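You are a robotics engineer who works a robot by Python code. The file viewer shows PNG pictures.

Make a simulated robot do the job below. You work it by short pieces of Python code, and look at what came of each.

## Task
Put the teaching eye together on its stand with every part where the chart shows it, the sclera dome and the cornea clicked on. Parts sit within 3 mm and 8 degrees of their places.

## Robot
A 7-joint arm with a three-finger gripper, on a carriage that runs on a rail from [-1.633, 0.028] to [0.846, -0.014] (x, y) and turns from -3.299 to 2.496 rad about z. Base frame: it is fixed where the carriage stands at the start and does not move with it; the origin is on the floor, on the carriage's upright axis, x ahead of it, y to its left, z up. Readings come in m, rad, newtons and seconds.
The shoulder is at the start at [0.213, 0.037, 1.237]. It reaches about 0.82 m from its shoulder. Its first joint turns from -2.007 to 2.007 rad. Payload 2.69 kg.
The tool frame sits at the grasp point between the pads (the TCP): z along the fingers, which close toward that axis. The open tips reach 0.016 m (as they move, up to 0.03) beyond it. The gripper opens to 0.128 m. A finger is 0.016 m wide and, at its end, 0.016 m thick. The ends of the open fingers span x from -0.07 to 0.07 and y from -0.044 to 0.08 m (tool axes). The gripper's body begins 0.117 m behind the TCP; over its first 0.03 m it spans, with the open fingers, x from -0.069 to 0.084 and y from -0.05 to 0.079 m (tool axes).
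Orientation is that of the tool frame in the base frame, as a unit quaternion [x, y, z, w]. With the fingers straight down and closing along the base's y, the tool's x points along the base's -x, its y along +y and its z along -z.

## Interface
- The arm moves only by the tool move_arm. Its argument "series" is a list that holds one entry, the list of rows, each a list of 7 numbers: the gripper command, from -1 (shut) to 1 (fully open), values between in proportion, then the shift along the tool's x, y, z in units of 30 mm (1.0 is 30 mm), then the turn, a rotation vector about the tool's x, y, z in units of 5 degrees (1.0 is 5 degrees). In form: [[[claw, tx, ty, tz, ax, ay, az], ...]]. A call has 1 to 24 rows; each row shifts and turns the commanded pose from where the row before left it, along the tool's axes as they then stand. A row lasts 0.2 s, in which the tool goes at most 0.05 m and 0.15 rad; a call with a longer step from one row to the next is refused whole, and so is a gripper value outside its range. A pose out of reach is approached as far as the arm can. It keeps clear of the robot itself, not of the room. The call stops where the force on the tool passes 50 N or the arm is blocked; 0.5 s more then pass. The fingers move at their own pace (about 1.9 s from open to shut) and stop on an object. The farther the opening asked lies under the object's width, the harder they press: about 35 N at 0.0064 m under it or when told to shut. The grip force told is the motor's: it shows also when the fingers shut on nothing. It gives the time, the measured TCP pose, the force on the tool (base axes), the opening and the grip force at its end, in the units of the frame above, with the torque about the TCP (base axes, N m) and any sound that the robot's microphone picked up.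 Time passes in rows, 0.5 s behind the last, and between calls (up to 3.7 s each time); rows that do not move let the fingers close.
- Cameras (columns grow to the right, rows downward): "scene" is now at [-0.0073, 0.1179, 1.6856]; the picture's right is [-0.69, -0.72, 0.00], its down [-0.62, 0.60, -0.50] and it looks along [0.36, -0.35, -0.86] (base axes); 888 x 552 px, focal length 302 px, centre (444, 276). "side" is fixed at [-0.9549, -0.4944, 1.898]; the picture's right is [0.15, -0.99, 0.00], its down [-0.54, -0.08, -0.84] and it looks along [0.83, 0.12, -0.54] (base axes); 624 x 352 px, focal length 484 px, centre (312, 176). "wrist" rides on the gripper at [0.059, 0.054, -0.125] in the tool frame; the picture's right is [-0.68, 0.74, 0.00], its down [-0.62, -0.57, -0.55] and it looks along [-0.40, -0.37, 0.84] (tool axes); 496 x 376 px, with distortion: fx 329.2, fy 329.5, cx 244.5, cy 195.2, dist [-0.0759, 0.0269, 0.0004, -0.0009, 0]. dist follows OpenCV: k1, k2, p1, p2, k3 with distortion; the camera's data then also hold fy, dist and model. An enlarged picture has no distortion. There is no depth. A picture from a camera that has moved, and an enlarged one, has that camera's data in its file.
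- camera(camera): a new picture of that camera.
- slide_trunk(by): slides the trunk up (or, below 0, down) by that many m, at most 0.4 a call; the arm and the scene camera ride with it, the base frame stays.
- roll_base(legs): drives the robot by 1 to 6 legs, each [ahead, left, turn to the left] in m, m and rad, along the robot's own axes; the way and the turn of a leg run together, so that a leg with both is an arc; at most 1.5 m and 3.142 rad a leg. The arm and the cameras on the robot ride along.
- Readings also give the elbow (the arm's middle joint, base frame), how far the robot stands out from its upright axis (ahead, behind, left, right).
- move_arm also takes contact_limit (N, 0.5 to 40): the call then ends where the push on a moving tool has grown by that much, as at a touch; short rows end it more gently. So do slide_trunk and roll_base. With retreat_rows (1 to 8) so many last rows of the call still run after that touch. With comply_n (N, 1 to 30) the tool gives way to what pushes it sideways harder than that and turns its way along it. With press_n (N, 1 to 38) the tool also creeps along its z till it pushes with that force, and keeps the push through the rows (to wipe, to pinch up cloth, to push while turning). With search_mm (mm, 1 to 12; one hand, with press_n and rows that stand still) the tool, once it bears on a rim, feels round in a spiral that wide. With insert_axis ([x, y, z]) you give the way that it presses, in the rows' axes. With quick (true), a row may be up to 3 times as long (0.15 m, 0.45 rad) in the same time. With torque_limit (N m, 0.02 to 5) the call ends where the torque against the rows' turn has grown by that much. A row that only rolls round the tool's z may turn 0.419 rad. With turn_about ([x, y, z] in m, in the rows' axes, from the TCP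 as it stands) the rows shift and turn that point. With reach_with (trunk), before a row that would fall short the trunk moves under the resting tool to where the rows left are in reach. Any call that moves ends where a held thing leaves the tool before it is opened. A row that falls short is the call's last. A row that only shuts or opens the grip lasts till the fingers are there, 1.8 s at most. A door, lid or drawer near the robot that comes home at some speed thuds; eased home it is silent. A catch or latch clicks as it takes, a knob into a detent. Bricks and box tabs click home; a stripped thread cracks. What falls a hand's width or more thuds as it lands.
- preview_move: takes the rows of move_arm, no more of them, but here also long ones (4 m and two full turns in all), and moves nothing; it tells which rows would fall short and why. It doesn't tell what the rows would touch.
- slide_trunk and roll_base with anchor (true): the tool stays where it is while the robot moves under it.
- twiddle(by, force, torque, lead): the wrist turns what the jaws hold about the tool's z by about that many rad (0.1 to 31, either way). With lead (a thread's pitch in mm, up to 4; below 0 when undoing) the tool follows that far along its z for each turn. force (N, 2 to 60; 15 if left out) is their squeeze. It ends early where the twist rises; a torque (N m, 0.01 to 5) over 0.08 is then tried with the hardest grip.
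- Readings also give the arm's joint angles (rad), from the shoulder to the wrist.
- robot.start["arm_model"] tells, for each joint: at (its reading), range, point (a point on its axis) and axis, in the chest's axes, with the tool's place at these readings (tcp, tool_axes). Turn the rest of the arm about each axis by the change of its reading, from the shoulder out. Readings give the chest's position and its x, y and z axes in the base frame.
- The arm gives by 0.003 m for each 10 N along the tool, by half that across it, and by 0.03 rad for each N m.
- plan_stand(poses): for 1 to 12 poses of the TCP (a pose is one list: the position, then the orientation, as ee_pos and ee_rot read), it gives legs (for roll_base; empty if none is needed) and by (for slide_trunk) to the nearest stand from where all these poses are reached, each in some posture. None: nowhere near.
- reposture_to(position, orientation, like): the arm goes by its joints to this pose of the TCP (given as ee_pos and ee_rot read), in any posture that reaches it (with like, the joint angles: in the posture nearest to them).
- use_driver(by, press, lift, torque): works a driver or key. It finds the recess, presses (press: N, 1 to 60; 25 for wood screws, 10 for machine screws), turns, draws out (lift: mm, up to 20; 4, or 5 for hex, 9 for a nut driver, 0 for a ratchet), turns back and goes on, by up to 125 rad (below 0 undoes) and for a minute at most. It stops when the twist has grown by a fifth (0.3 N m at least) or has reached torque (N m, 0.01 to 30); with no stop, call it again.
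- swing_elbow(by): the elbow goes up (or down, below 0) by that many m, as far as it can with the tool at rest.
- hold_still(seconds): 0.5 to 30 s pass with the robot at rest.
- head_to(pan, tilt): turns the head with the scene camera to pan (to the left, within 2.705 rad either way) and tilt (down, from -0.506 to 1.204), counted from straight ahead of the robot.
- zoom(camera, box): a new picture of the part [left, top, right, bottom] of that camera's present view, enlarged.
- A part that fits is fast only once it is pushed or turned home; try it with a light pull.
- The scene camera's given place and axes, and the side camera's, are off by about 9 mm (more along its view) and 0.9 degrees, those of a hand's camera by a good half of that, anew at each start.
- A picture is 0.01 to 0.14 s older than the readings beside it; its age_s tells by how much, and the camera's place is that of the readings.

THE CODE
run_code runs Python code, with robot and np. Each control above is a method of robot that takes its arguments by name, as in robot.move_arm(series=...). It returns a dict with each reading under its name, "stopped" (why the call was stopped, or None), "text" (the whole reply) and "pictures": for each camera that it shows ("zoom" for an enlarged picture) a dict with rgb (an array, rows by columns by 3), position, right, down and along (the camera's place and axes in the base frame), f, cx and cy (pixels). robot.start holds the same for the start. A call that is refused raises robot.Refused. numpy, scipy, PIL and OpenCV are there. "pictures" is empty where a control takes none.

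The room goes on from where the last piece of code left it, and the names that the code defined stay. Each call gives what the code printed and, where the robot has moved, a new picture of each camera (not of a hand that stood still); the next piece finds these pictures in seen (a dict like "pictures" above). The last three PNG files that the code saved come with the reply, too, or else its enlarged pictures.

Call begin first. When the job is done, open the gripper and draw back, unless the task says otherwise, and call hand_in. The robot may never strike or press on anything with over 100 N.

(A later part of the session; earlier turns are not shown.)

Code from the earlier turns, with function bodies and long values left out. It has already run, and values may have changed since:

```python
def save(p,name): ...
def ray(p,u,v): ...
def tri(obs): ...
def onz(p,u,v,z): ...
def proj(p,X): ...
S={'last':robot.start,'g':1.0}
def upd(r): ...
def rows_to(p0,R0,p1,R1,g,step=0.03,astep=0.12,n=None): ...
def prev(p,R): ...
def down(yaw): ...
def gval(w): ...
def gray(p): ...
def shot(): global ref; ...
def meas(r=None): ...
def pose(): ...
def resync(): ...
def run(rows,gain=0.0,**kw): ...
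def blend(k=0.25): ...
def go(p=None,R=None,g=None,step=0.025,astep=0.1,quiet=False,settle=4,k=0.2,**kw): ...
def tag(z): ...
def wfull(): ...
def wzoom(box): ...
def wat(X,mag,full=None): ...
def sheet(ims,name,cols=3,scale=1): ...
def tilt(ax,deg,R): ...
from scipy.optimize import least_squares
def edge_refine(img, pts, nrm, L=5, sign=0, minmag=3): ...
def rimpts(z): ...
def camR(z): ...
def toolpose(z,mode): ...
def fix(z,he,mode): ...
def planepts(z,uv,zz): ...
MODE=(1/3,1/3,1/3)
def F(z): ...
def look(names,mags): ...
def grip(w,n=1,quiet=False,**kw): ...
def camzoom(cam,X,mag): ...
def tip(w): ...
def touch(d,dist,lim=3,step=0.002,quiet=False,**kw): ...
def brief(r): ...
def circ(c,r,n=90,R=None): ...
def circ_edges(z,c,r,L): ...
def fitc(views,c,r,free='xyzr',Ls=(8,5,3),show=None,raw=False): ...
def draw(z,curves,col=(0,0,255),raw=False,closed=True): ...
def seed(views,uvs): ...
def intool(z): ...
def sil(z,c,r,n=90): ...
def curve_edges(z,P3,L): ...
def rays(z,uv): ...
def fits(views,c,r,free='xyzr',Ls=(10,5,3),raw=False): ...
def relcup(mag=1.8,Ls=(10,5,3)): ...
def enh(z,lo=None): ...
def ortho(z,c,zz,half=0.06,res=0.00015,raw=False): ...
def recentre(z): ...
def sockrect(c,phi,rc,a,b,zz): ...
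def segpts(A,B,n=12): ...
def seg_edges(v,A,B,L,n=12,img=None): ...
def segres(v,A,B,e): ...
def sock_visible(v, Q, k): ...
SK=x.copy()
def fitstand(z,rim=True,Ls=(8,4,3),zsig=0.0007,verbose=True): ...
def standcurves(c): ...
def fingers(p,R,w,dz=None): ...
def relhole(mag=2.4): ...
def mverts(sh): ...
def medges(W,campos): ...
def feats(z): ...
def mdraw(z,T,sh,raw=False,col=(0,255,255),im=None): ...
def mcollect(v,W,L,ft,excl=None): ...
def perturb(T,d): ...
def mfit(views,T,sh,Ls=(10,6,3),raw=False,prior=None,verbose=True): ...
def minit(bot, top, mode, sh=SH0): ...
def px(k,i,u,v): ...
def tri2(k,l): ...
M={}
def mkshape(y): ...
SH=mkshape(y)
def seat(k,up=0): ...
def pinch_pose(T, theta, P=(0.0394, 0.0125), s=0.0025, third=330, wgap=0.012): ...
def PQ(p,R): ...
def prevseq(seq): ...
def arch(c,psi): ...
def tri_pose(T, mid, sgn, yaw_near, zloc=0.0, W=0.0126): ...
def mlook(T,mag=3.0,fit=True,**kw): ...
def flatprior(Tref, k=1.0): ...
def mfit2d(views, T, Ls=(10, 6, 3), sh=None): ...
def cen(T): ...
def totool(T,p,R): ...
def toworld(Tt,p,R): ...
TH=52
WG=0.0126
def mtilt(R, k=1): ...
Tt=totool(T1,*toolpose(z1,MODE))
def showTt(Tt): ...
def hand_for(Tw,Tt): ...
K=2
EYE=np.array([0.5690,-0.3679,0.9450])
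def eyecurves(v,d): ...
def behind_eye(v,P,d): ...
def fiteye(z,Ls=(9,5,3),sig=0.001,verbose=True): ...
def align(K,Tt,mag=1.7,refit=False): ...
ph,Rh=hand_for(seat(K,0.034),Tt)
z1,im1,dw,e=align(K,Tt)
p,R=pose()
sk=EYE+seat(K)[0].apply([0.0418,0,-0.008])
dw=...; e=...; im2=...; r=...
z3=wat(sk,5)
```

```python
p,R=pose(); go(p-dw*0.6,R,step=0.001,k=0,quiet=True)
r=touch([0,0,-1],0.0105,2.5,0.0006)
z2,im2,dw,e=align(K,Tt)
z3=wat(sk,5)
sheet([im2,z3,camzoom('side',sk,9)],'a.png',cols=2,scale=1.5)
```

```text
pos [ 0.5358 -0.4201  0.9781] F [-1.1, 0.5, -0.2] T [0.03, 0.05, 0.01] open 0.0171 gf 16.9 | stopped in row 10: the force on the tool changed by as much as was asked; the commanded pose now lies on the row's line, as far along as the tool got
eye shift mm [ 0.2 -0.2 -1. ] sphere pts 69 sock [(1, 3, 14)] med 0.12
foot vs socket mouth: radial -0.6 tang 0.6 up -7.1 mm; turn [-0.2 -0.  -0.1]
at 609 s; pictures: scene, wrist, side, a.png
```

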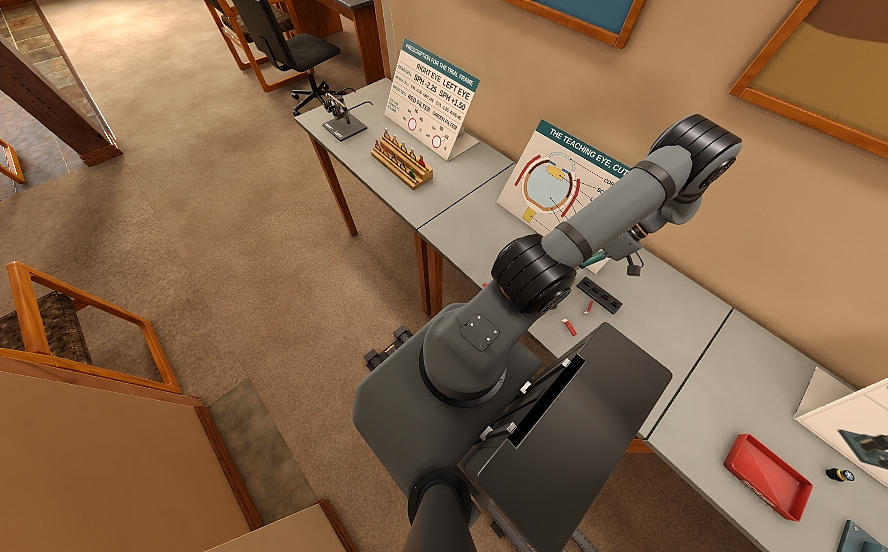

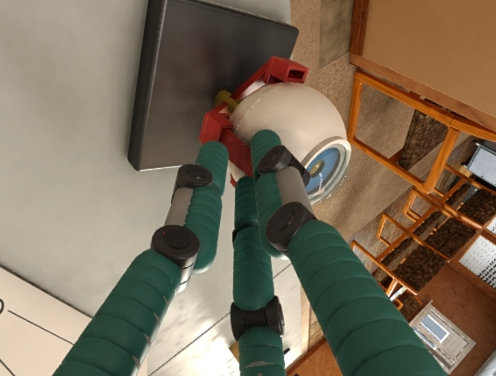

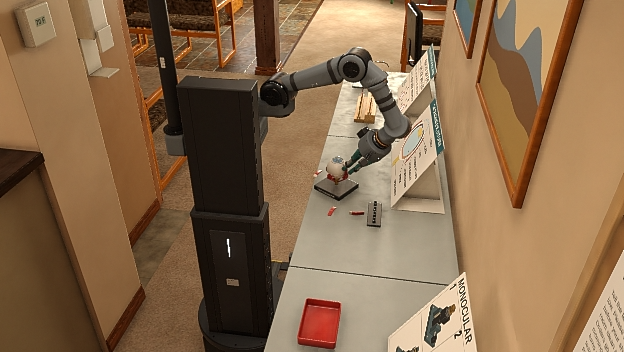

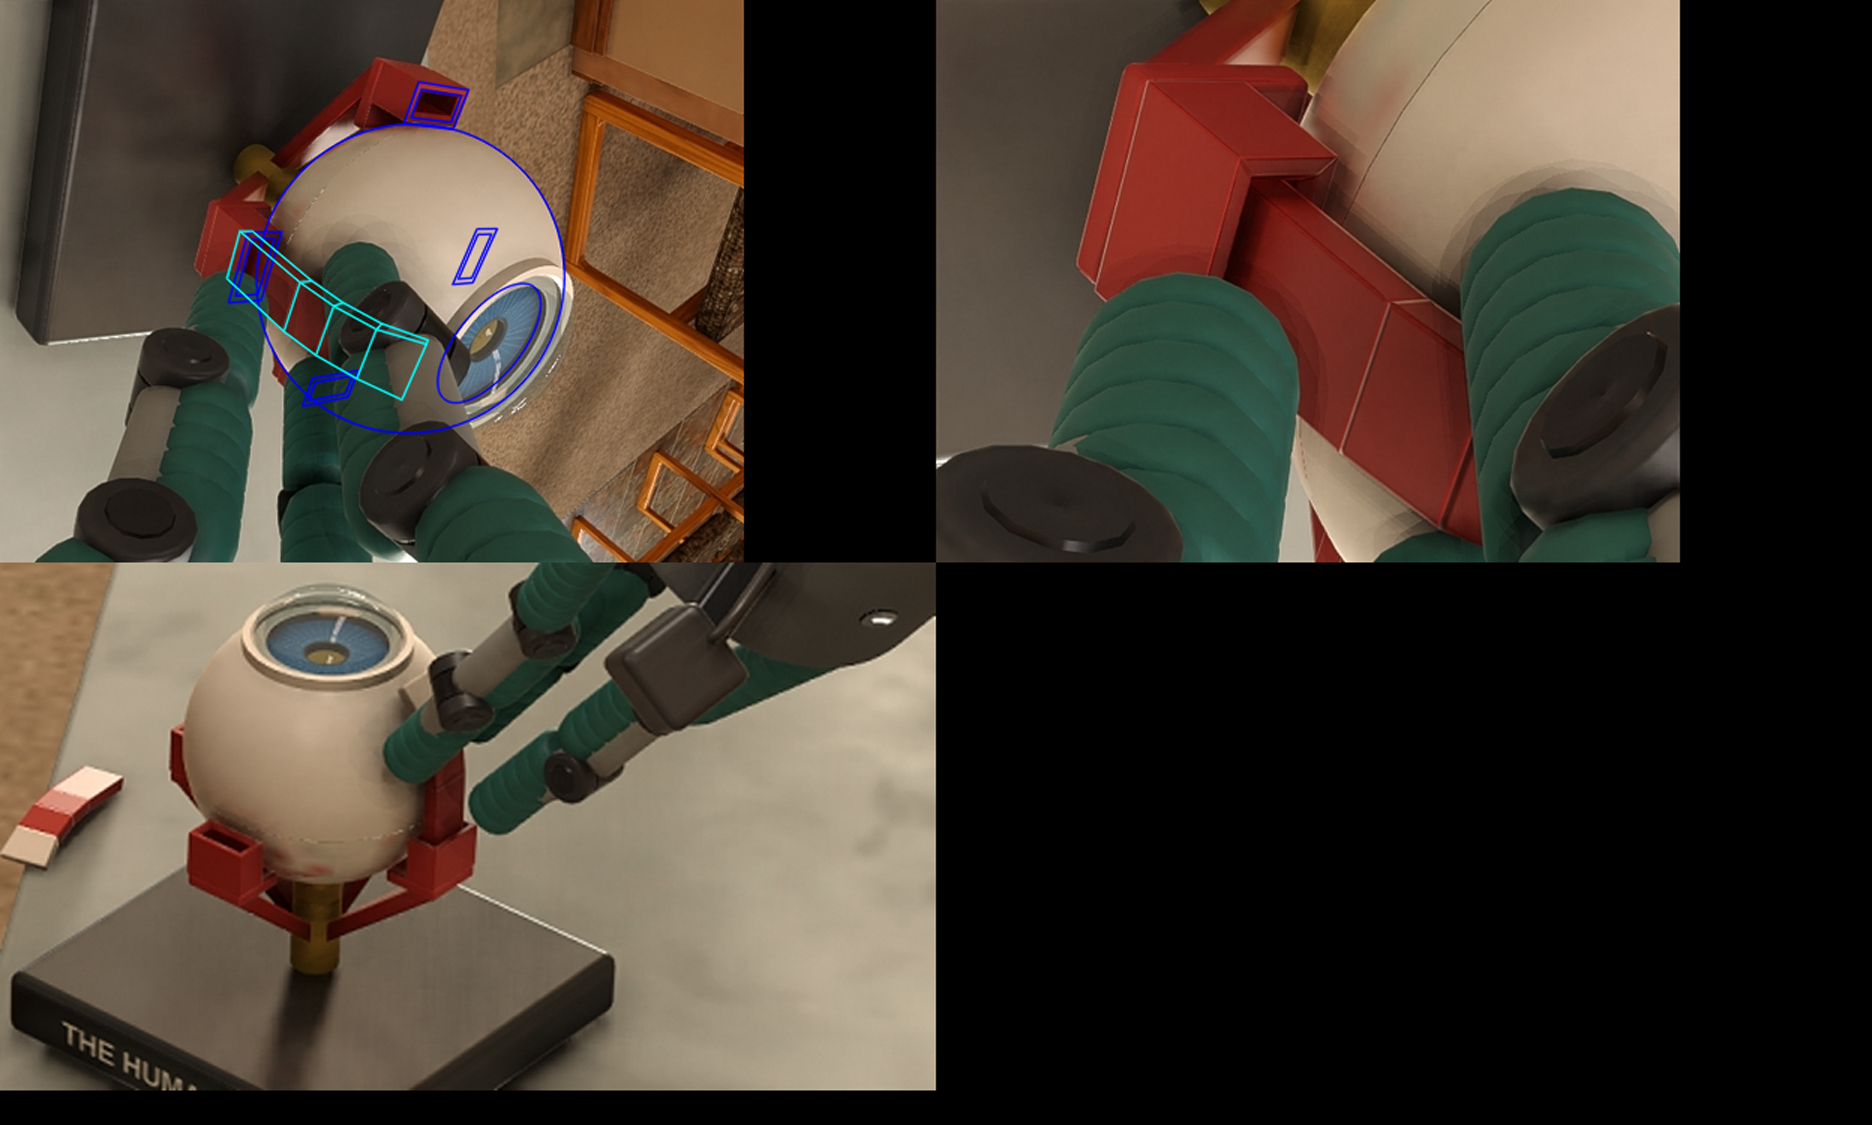

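```python
def release_back(K):
    grip(0.0225,2)
    za=wat(EYE+seat(K)[0].apply([0.0418,0,0]),3.2)
    p,R=pose(); go(p-R.apply([0,0,0.008]),R,step=0.002,quiet=True,k=0)
    grip(0.04,2,quiet=True)
    p,R=pose(); go(p-R.apply([0,0,0.025]),R,step=0.005,quiet=True)
    grip(0.075,2,quiet=True)
    zb=wat(EYE+seat(K)[0].apply([0.03,0,0]),2.2); d=fiteye(zb)
    T0=seat(K); T0=(T0[0],T0[1]+d)
    return za,zb,T0
za,zb,T0=release_back(K)
sheet([za,mdraw(zb,T0,SH),camzoom('side',sk,9),zb],'a.png',cols=2,scale=1.5)
```

```text
pos [ 0.5373 -0.4208  0.9798] F [0.3, -0.3, -0.3] T [0.01, -0.02, 0.01] open 0.0224 gf 0.1 | mean force: [-0.16, -0.2, 0.21]
eye shift mm [ 0.5  1.1 -0.8] sphere pts 81 sock [(1, 3, 14), (2, 1, 14)] med 0.1
at 617 s; pictures: scene, wrist, side, a.png
```

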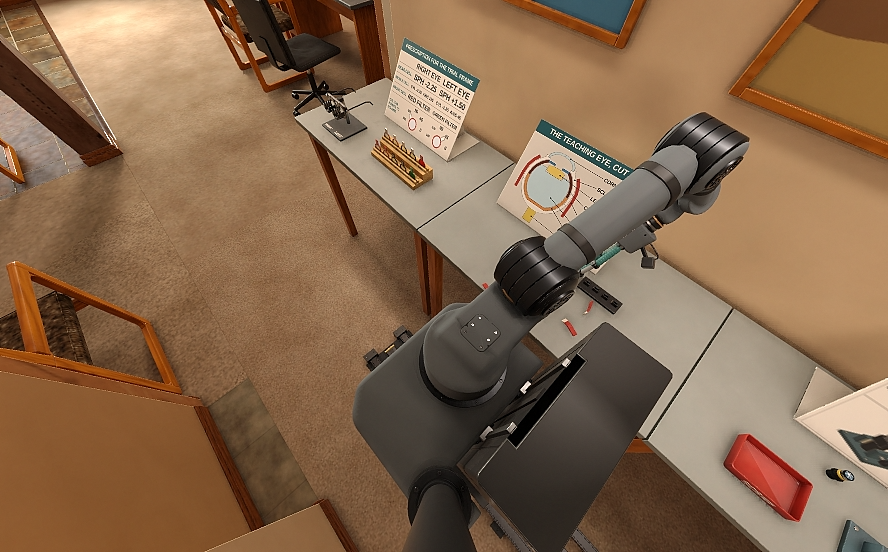

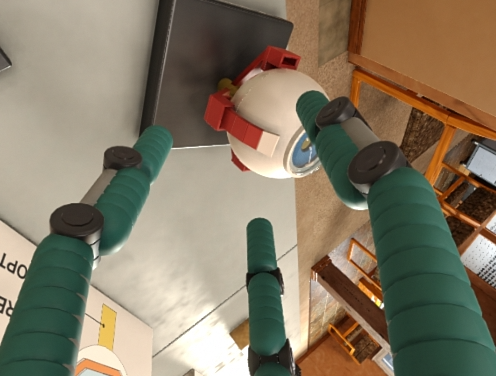

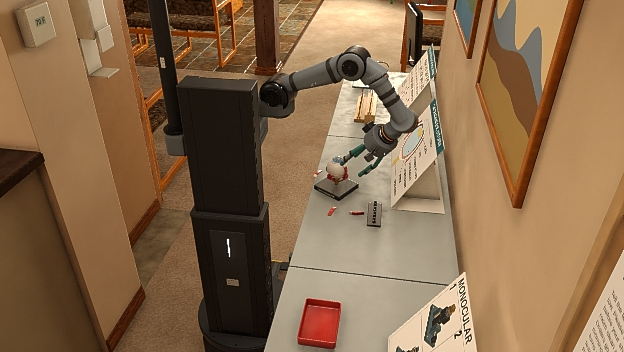

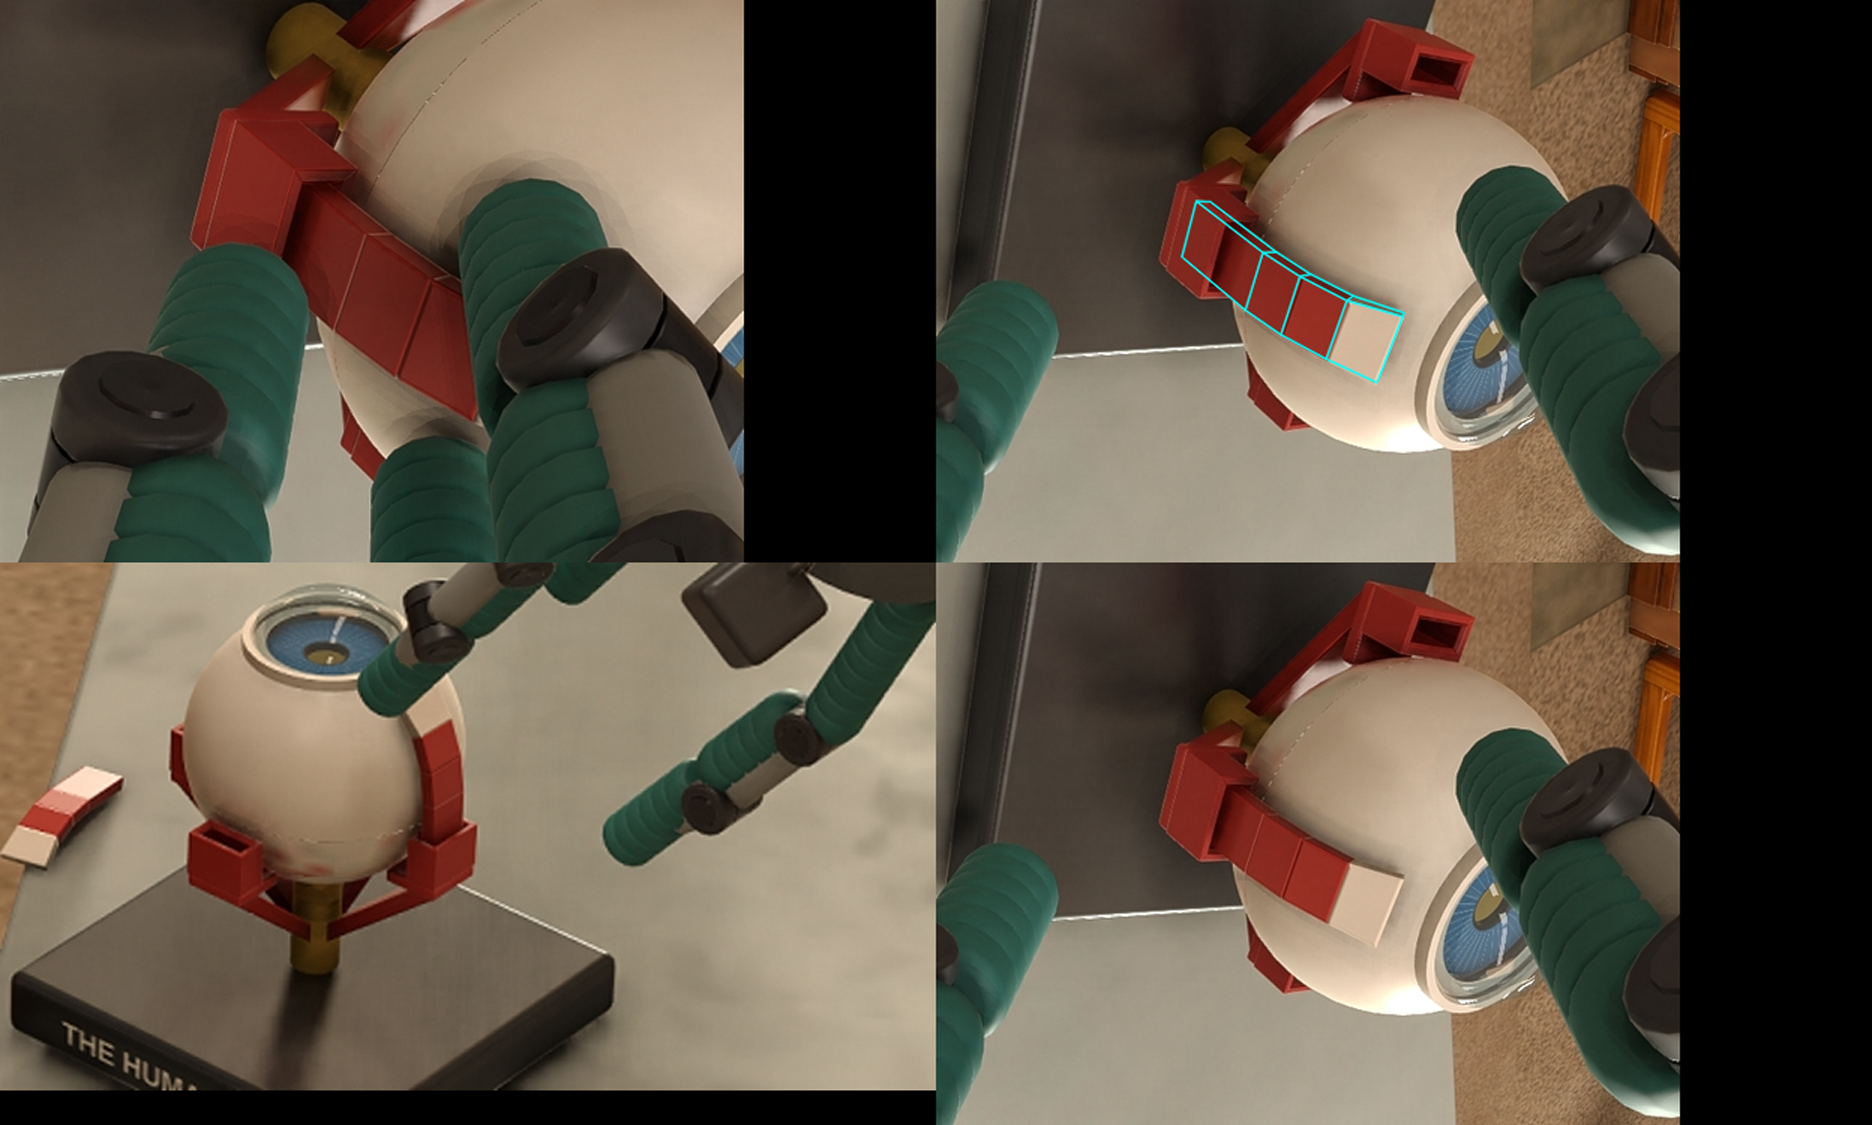

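```python
def upright(z=1.10):
    p,R=pose(); go([p[0],p[1],z],R,step=0.015,quiet=True); go([p[0],p[1],z],mtilt(R),quiet=True,astep=0.08)
def curyaw():
    x=mtilt(pose()[1]).apply([1,0,0]); return np.degrees(np.arctan2(x[1],x[0]))-180
def tri_pick(T,mid,sg,ynear,zloc=0.0,W=0.0126,pre=0.036,zh=1.07):
    c,Y=tri_pose(T,mid,sg,ynear,zloc,W); print(c,Y)
    t=prevseq([([*c,zh],down(Y),4),([*c,0.88],down(Y),4)]); print(t)
    assert 'every row' in t
    go([*c,zh],down(Y),quiet=True)
    grip(0.07,2,quiet=True)
    go([*c,0.94],down(Y),step=0.015,quiet=True)
    z0=mlook(T,3.0); T=mfit2d([z0],T); c,Y=tri_pose(T,mid,sg,Y,zloc,W)
    grip(pre,2,quiet=True)
    go([*c,0.897],down(Y),step=0.008,quiet=True)
    z1=mlook(T,2.6); T1=mfit2d([z1],T,Ls=(6,3)); c2,Y2=tri_pose(T1,mid,sg,Y,zloc,W); tp=toolpose(z1,MODE)[0]; print('offset',(c2-tp[:2])*1000,Y2)
    return T,(c+c2)/2,Y,[mdraw(z0,T,SH),mdraw(z1,T1,SH,im=draw(z1,fingers(np.r_[c2,0.881],down(Y2),pre)))]
def tri_grab(T,c,Y,wclose=0.019):
    go([*c,0.885],down(Y),step=0.004,contact_limit=4,quiet=True)
    r=touch([0,0,-1],0.010,3,0.001)
    assert r['ee_pos'][2]<0.882
    p,R=pose(); go(p+[0,0,0.0008],down(Y),step=0.001,k=0,quiet=True)
    grip(wclose+0.008,2,quiet=True); r=grip(wclose,3)
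    Tt=totool(T,np.r_[c,0.881],down(Y))
    p,R=pose(); go(p+[0,0,0.02],down(Y),step=0.004)
    return Tt,wat(cen(T)+[0,0,0.02],2.6)
upright()
T=M['m2']; sg=-1 if T[0].apply([0,1,0])[1]>0 else 1
T,c,Y,ims=tri_pick(T,210,sg,-60)
sheet(ims,'a.png',cols=2,scale=1.6)
```

```text
[ 0.4213 -0.3631] -77.55725960765483
every row is in reach
muscle [ 0.4224 -0.3685  0.8542] heading -17.4 n 121 med 0.08
muscle [ 0.4228 -0.3678  0.8542] heading -19.7 n 41 med 0.15
offset [-0.3582  0.2919] -79.80717644533343
at 634 s; pictures: scene, wrist, side, a.png
```

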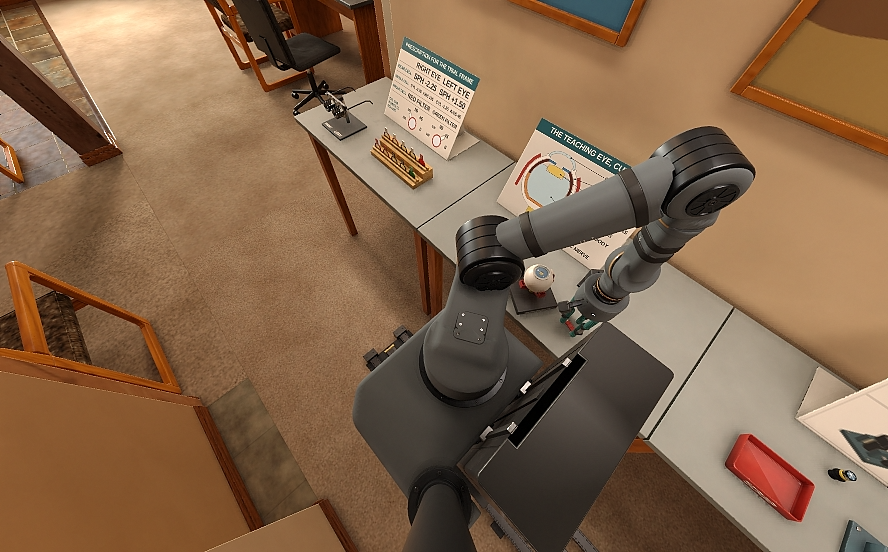

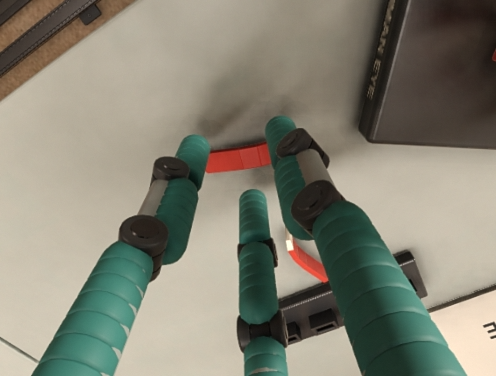

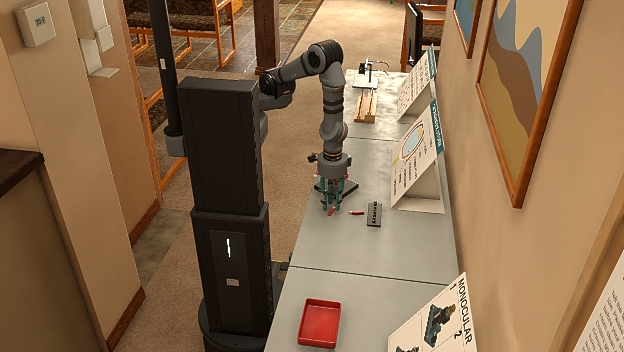

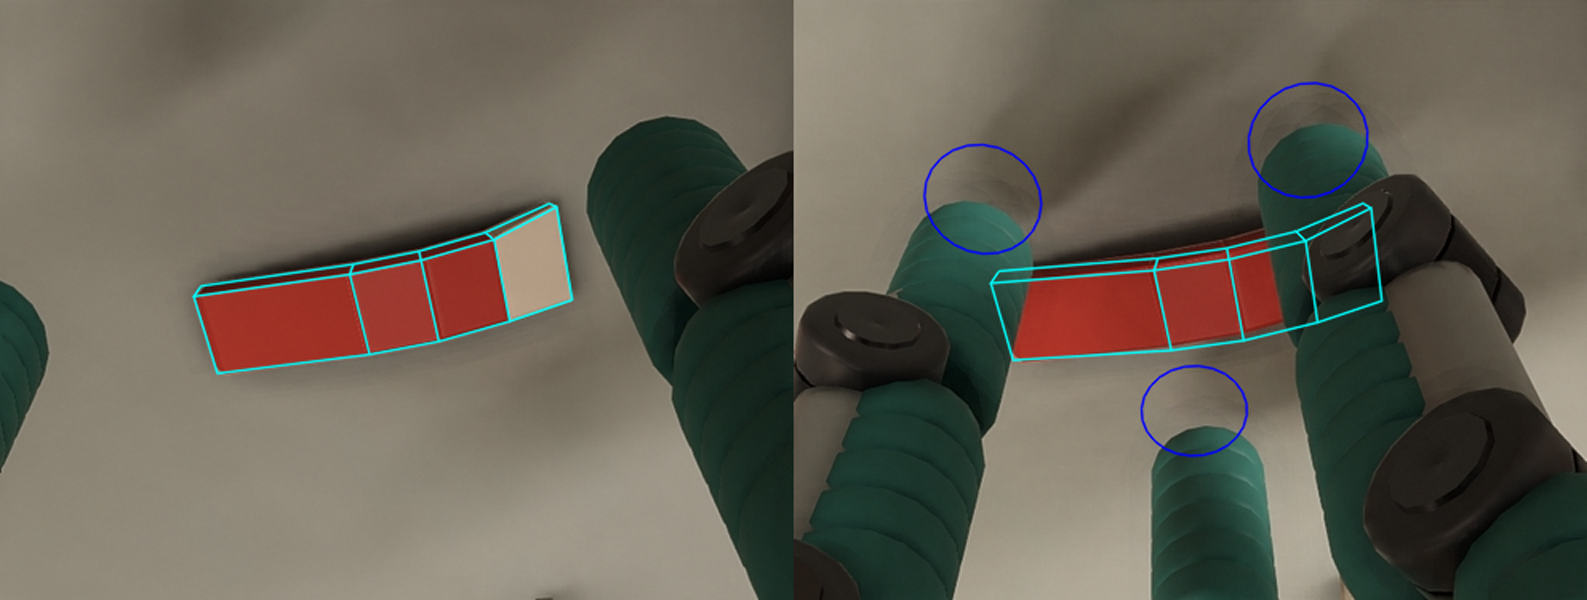

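```python
def stage(Tt,Y,c=(0.78,-0.405),zh=1.07):
    p,R=pose(); go([p[0],p[1],zh],R,step=0.02,quiet=True)
    r=go([*c,zh],down(Y),step=0.025,quiet=True)
    assert r['gripper_force']>5
    go([*c,0.89],down(Y),step=0.02)
    r=touch([0,0,-1],0.016,2.5,0.001)
    p,R=pose(); T=toworld(Tt,np.r_[p[:2],0.881],R)
    grip(0.034,2,quiet=True)
    go(p+[0,0,0.03],R,step=0.005,quiet=True)
    grip(0.08,2,quiet=True)
    return survey(T,Y)
def survey(T,Y):
    c=cen(T)
    go([*c[:2],0.94],down(Y),quiet=True)
    z1=mlook(T,3.2); T=mfit2d([z1],T)
    go([*c[:2],0.94],down(-140),quiet=True)
    z2=mlook(T,3.2); T=mfit2d([z1,z2],T)
    return T,[mdraw(z1,T,SH),mdraw(z2,T,SH)]
Tt,z=tri_grab(T,c,Y)
assert 0.020<S['last']['opening']<0.0235
T,ims=stage(Tt,-60)
sheet([z]+ims,'a.png',cols=3,scale=1.3)
```

```text
pos [ 0.4224 -0.3633  0.8787] F [-1.4, 0.2, 0.5] T [0.01, -0.04, -0.02] open 0.0366 gf 0.1 | stopped in row 7: the force on the tool changed by as much as was asked; the commanded pose now lies on the row's line, as far along as the tool got
pos [ 0.4213 -0.3636  0.8807] F [-0.4, 0.5, -0.3] T [0.02, 0.02, 0.0] open 0.0223 gf 12.7 | mean force: [0.0, -0.11, 0.06]
err mm [ 0.2  0.2 -0.2] deg [-0.25  0.05 -0.03] pos [ 0.422  -0.3623  0.8993] F [0.2, 1.6, 0.0] T [-0.01, 0.0, -0.01] open 0.0223 gf 12.8 | mean force: [-0.15, 0.26, 0.1]
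err mm [ 1.5 -0.7  1.1] deg [ 0.   0.  -0.1] pos [ 0.7815 -0.4057  0.8911] F [0.7, -0.5, 0.5] T [0.01, 0.02, 0.01] open 0.0223 gf 12.5 | mean force: [-0.02, -0.19, -0.15]
pos [ 0.7805 -0.4051  0.8812] F [-0.1, 0.2, 1.2] T [-0.04, 0.0, -0.03] open 0.0223 gf 12.2 | stopped in row 13: the force on the tool changed by as much as was asked; the commanded pose now lies on the row's line, as far along as the tool got
muscle [ 0.781  -0.4097  0.8542] heading -0.4 n 102 med 0.05
muscle [ 0.781  -0.41    0.8542] heading -0.6 n 256 med 0.22
at 666 s; pictures: scene, wrist, side, a.png
```

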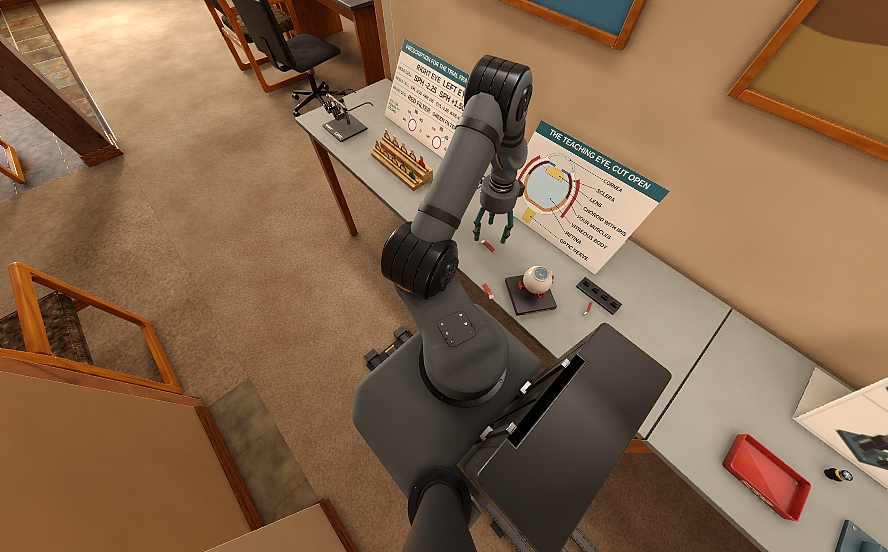

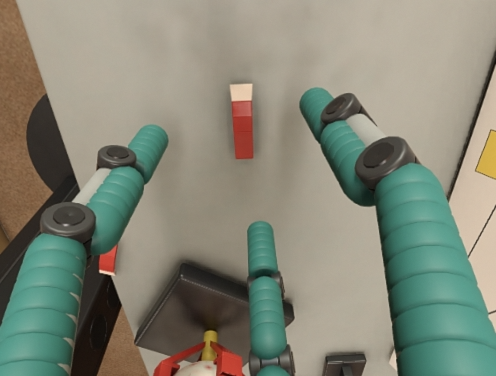

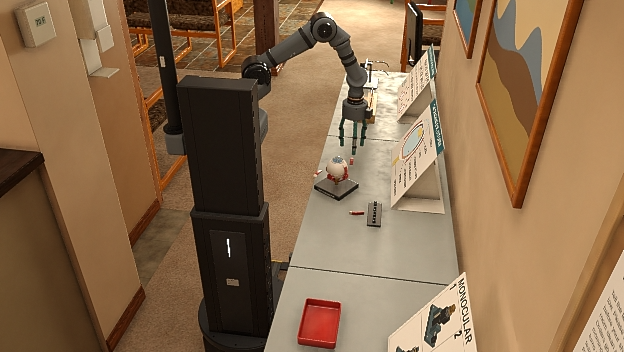

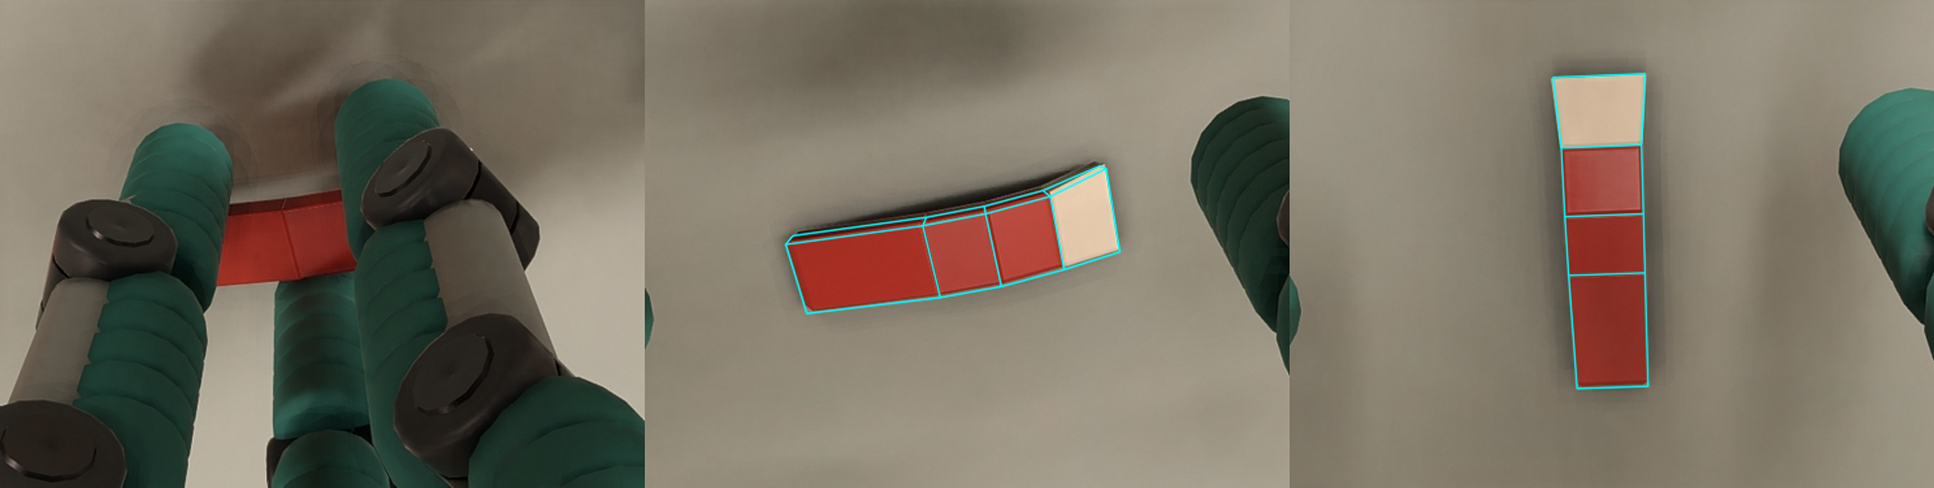

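```python
def pinch_hover(T):
    pp,Rp=pinch_pose(T,TH,wgap=WG)
    grip(0.0225,2,quiet=True)
    t=prevseq([(pp+[0,0,0.08],down(-90),2),(pp+[0,0,0.08],mtilt(Rp),2),(pp+[0,0,0.08],Rp,3),(pp,Rp,3)]); print(t); assert 'every row' in t
    go(pp+[0,0,0.08],down(-90),quiet=True)
    go(pp+[0,0,0.08],mtilt(Rp),quiet=True)
    go(pp+[0,0,0.06],Rp,quiet=True)
    go(pp+[0,0,0.014],Rp,step=0.008)
    z1=mlook(T,2.8); T1=mfit2d([z1],T,Ls=(6,3)); p1,R1=pinch_pose(T1,TH,wgap=WG); dd=p1-toolpose(z1,MODE)[0]; print('offset',dd*1000)
    return pp,Rp,dd,mdraw(z1,T1,SH)
def pinch_grab(T,pp,Rp,dd):
    p,R=pose(); go([p[0]+0.6*dd[0],p[1]+0.6*dd[1],pp[2]+0.007],Rp,step=0.003,contact_limit=3,quiet=True)
    r=touch([0,0,-1],0.011,2.5,0.0007)
    assert r['ee_pos'][2]<pp[2]+0.0042
    grip(0.0187,2,quiet=True)
    r=touch([0,0,-1],0.004,2.0,0.0005)
    r=grip(0.0135,3)
    assert 0.0155<r['opening']<0.0185
    z1=mlook(T,2.8); T1=mfit2d([z1],T,Ls=(6,3)); Tt=totool(T1,*toolpose(z1,MODE)); showTt(Tt)
    p,R=pose(); go(p+[0,0,0.02],Rp,step=0.003)
    z2=wat(cen(T)+[0,0,0.02],2.8)
    return Tt,[mdraw(z1,T1,SH),mdraw(intool(z2),Tt,SH,raw=True)]
pp,Rp,dd,im0=pinch_hover(T)
assert np.linalg.norm(dd[:2])<0.0025
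Tt,ims=pinch_grab(T,pp,Rp,dd)
sheet([im0]+ims,'a.png',cols=3,scale=1.3)
```

```text
every row is in reach
err mm [ 0.3  0.3 -0.1] deg [0.03 0.2  0.02] pos [ 0.8017 -0.4098  0.8959] F [-0.3, 0.7, 0.1] T [0.02, 0.02, 0.0] open 0.0233 gf 0.0 | mean force: [0.22, -0.05, 0.09]
muscle [ 0.7816 -0.4099  0.8542] heading 0.4 n 63 med 0.05
offset [  0.2587   0.4826 -14.3285]
pos [ 0.8017 -0.4099  0.883 ] F [0.3, -0.5, 0.2] T [0.01, -0.04, -0.02] open 0.0233 gf 0.0 | stopped in row 10: the force on the tool changed by as much as was asked; the commanded pose now lies on the row's line, as far along as the tool got
pos [ 0.8027 -0.4108  0.8834] F [0.3, -0.3, 0.3] T [-0.03, 0.02, 0.0] open 0.0188 gf 0.1 | stopped in row 4: the force on the tool changed by as much as was asked; the commanded pose now lies on the row's line, as far along as the tool got
pos [ 0.8027 -0.4108  0.8834] F [0.8, 0.0, -0.1] T [0.01, 0.03, -0.01] open 0.0172 gf 14.0 | mean force: [-0.04, 0.08, 0.32]
muscle [ 0.78   -0.4103  0.8542] heading -0.4 n 51 med 0.06
pinch fwd -7.5 lat 0.1 z 27.9; foot fwd 17.0 lat -0.0 z 55.6; theta 52.1 et [-0.002 -1.    -0.003]
err mm [0.6 0.2 0.8] deg [0.03 0.2  0.02] pos [ 0.8022 -0.4098  0.9042] F [0.2, 0.1, 0.3] T [0.02, -0.03, 0.01] open 0.0172 gf 13.5 | mean force: [0.21, 0.23, -0.02]
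at 689 s; pictures: scene, wrist, side, a.png
```

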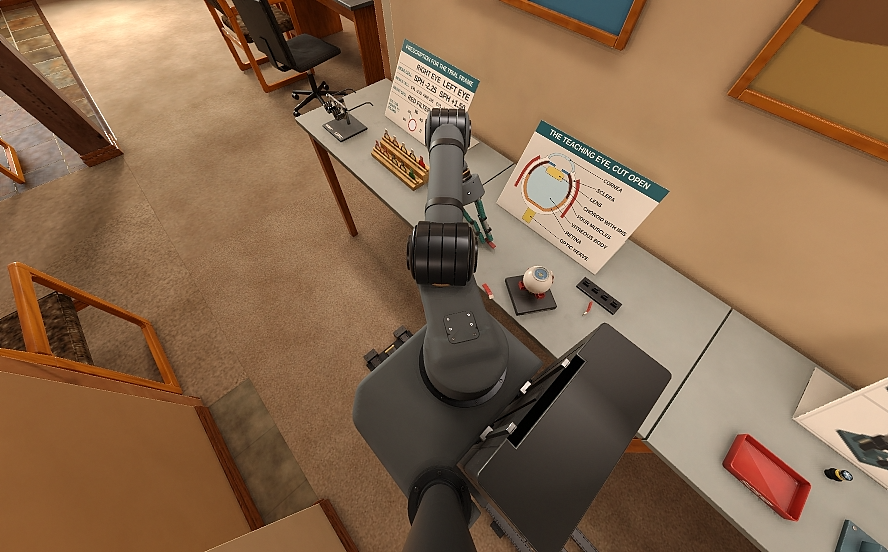

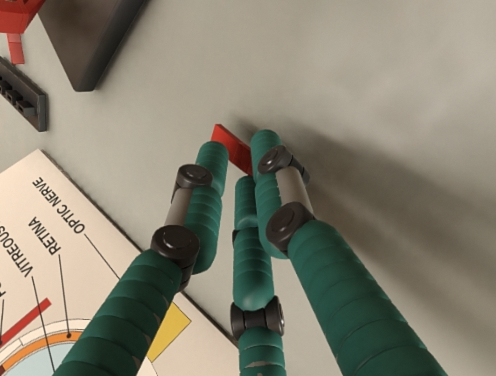

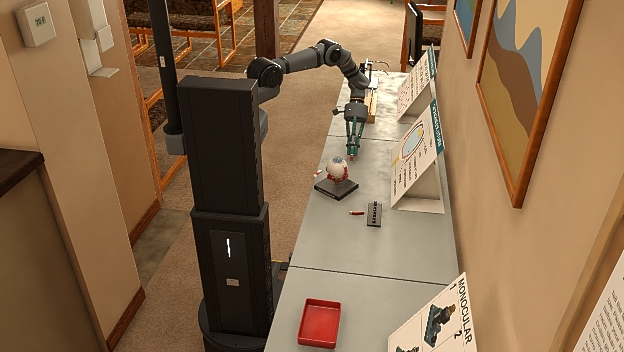

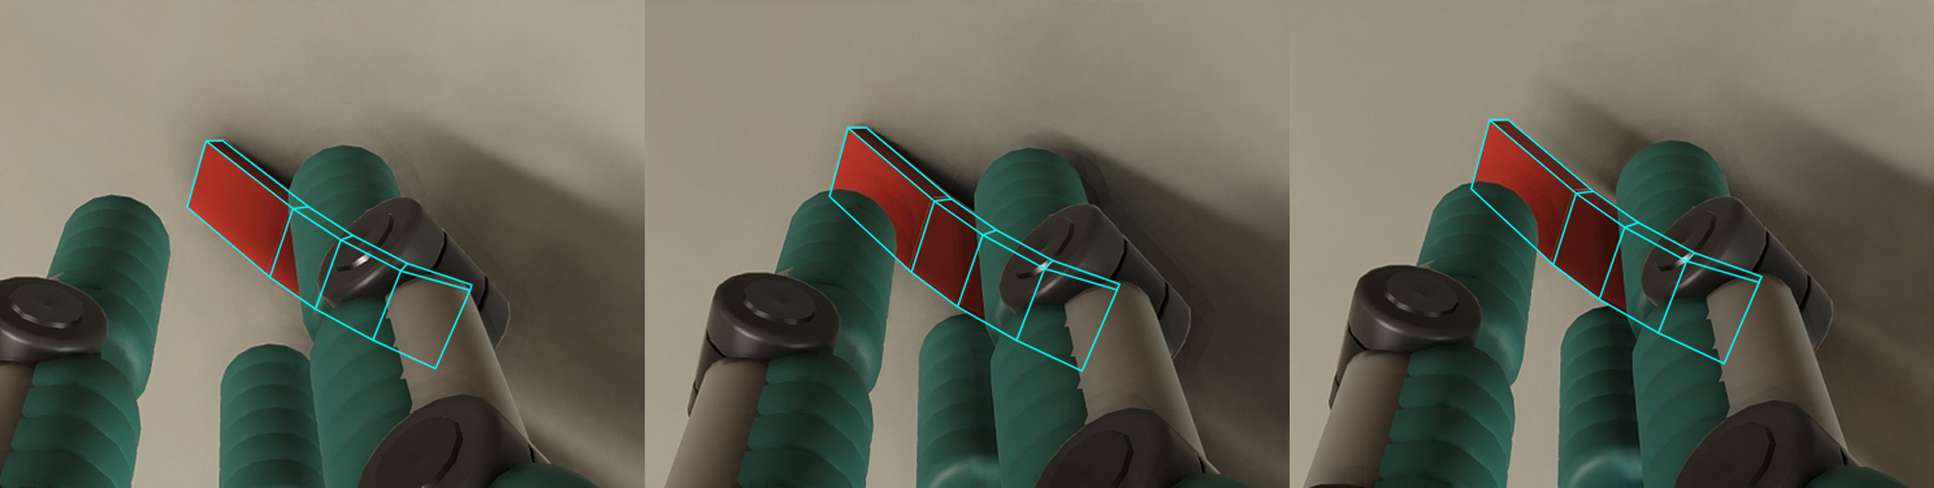

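```python
def carry(K,Tt,via=None,zc=1.10):
    ph,Rh=hand_for(seat(K,0.034),Tt); p,R=pose()
    seq=[(np.r_[p[:2],1.08],R,2),(np.r_[p[:2],1.08],mtilt(R),2)]
    if via is not None: seq.append((np.r_[(p[:2]+ph[:2])/2,zc],down(via),3))
    seq+=[(np.r_[ph[:2],zc],mtilt(Rh),4),(np.r_[ph[:2],zc],Rh,4),(ph,Rh,3),(ph-[0,0,0.032],Rh,2)]
    t=prevseq(seq); print(t)
    if 'every row' not in t: return None
    for p_,R_,n in seq[:-2]:
        r=go(p_,R_,quiet=True,astep=0.08); assert not r['stopped'] and np.linalg.norm(np.array(r['ee_pos'])-p_)<0.008
    r=go(ph,Rh,step=0.008); print(r['joint angles'])
    return True
K=3
if carry(K,Tt,via=-140):
    z1,im1,dw,e=align(K,Tt)
    sheet([im1,camzoom('scene',EYE,6)],'a.png',cols=2,scale=1.1)
```

```text
every row is in reach
err mm [-1.6 -0.2 -0.4] deg [-0.1  -0.12  0.3 ] pos [ 0.6198 -0.4021  1.0085] F [-0.1, 0.6, 0.1] T [-0.02, -0.02, -0.02] open 0.0172 gf 14.0 | mean force: [0.07, -0.22, -0.05]
[0.461, 0.887, 0.969, 1.497, -0.887, 1.447, 2.772]
eye shift mm [ 0.7 -0.8  2. ] sphere pts 48 sock [(2, 3, 6), (3, 1, 14)] med 0.13
foot vs socket mouth: radial -1.9 tang -1.0 up 18.9 mm; turn [ 0.  -0.1  0.2]
at 712 s; pictures: scene, wrist, side, a.png
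```

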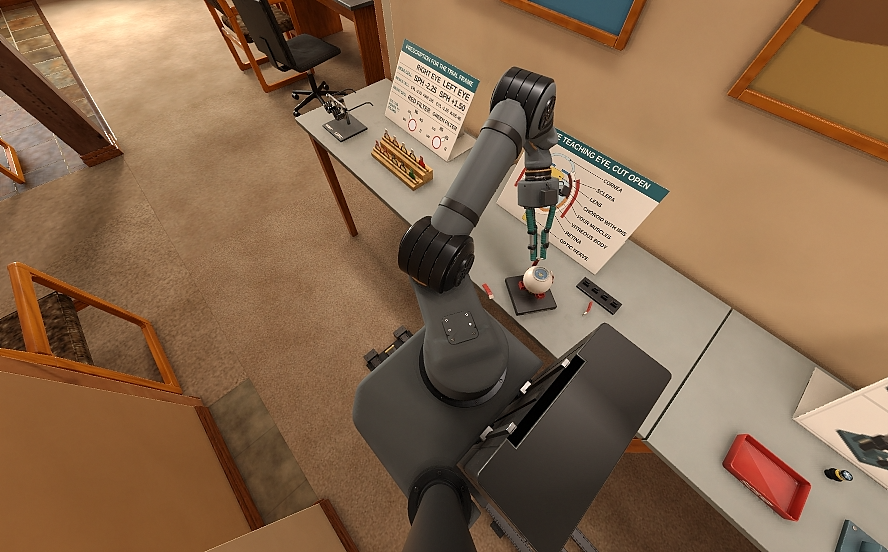

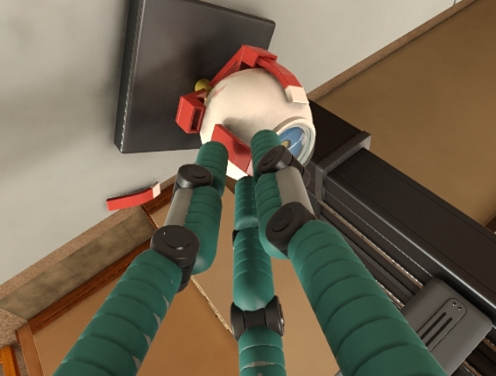

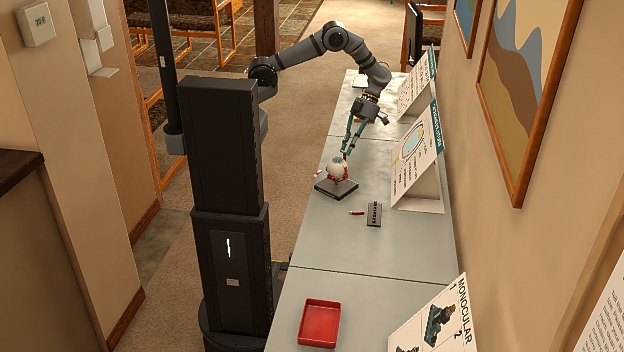

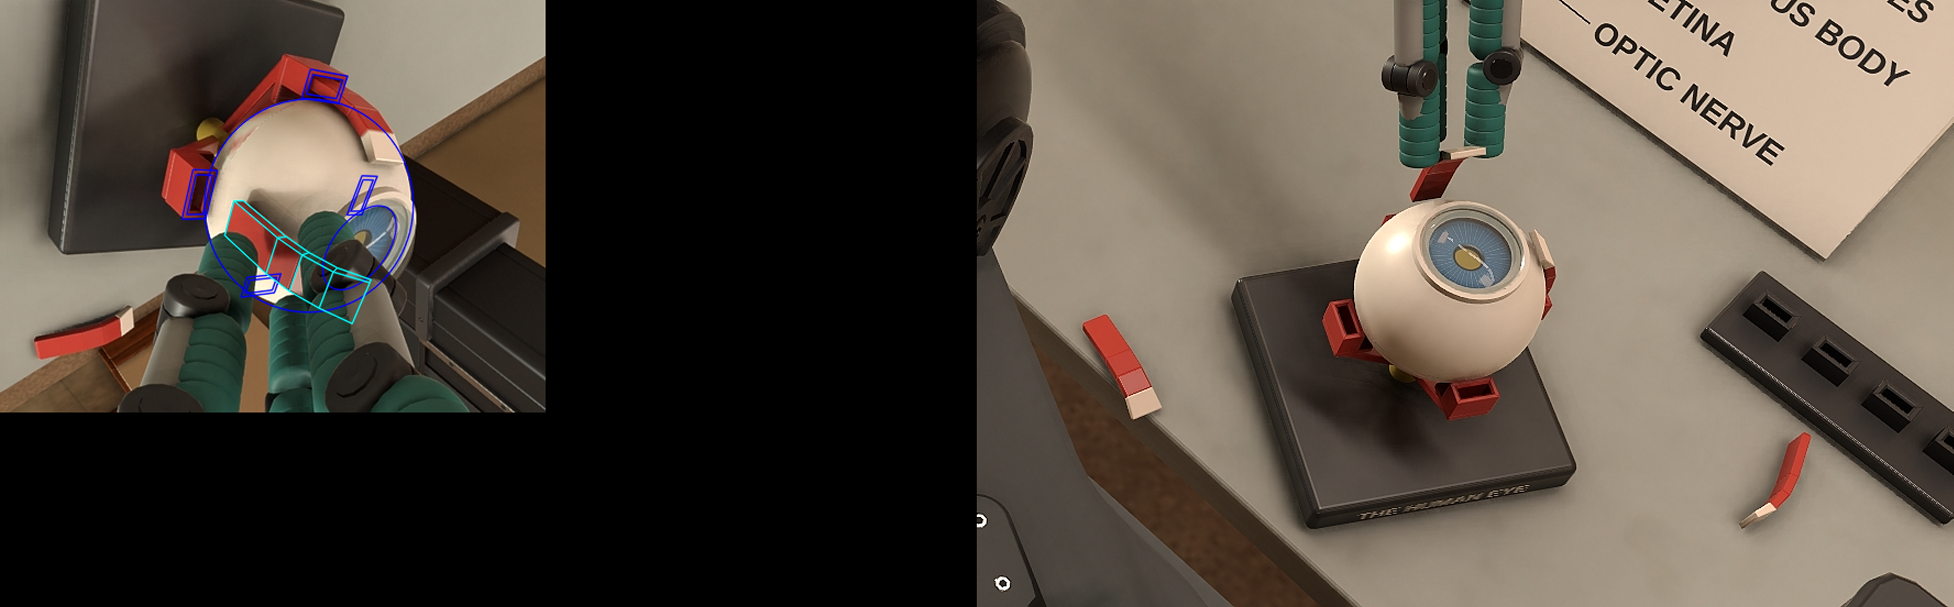

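```python
fiteye.__defaults__=((9,5,3),0.0003,True)
z1,im1,dw,e=align(K,Tt)
p,R=pose(); go(p-dw*0.7+[0,0,-0.010],R,step=0.003,k=0,contact_limit=2.5,quiet=True)
z1,im1,dw,e=align(K,Tt)
p,R=pose(); go(p-dw*0.6+[0,0,-(e[2]-0.003)],R,step=0.002,k=0,contact_limit=2.5,quiet=True)
z2,im2,dw,e=align(K,Tt)
sk=EYE+seat(K)[0].apply([0.0418,0,-0.008])
z3=wat(sk,5)
sheet([im2,z3],'a.png',cols=2,scale=1.9)
```

```text
eye shift mm [ 0.1 -0.   1.1] sphere pts 52 sock [(2, 3, 6), (3, 1, 14)] med 0.19
foot vs socket mouth: radial -1.0 tang -1.3 up 19.8 mm; turn [ 0.  -0.1  0.2]
eye shift mm [-0.2 -0.3  0.5] sphere pts 36 sock [(2, 3, 5), (3, 1, 14)] med 0.13
foot vs socket mouth: radial 0.2 tang 0.6 up 9.8 mm; turn [-0.  -0.1  0.2]
eye shift mm [-0.3  0.1  0.2] sphere pts 40 sock [(2, 3, 6)] med 0.1
foot vs socket mouth: radial 0.8 tang -0.4 up 2.8 mm; turn [ 0.  -0.1  0.2]
at 715 s; pictures: scene, wrist, side, a.png
```

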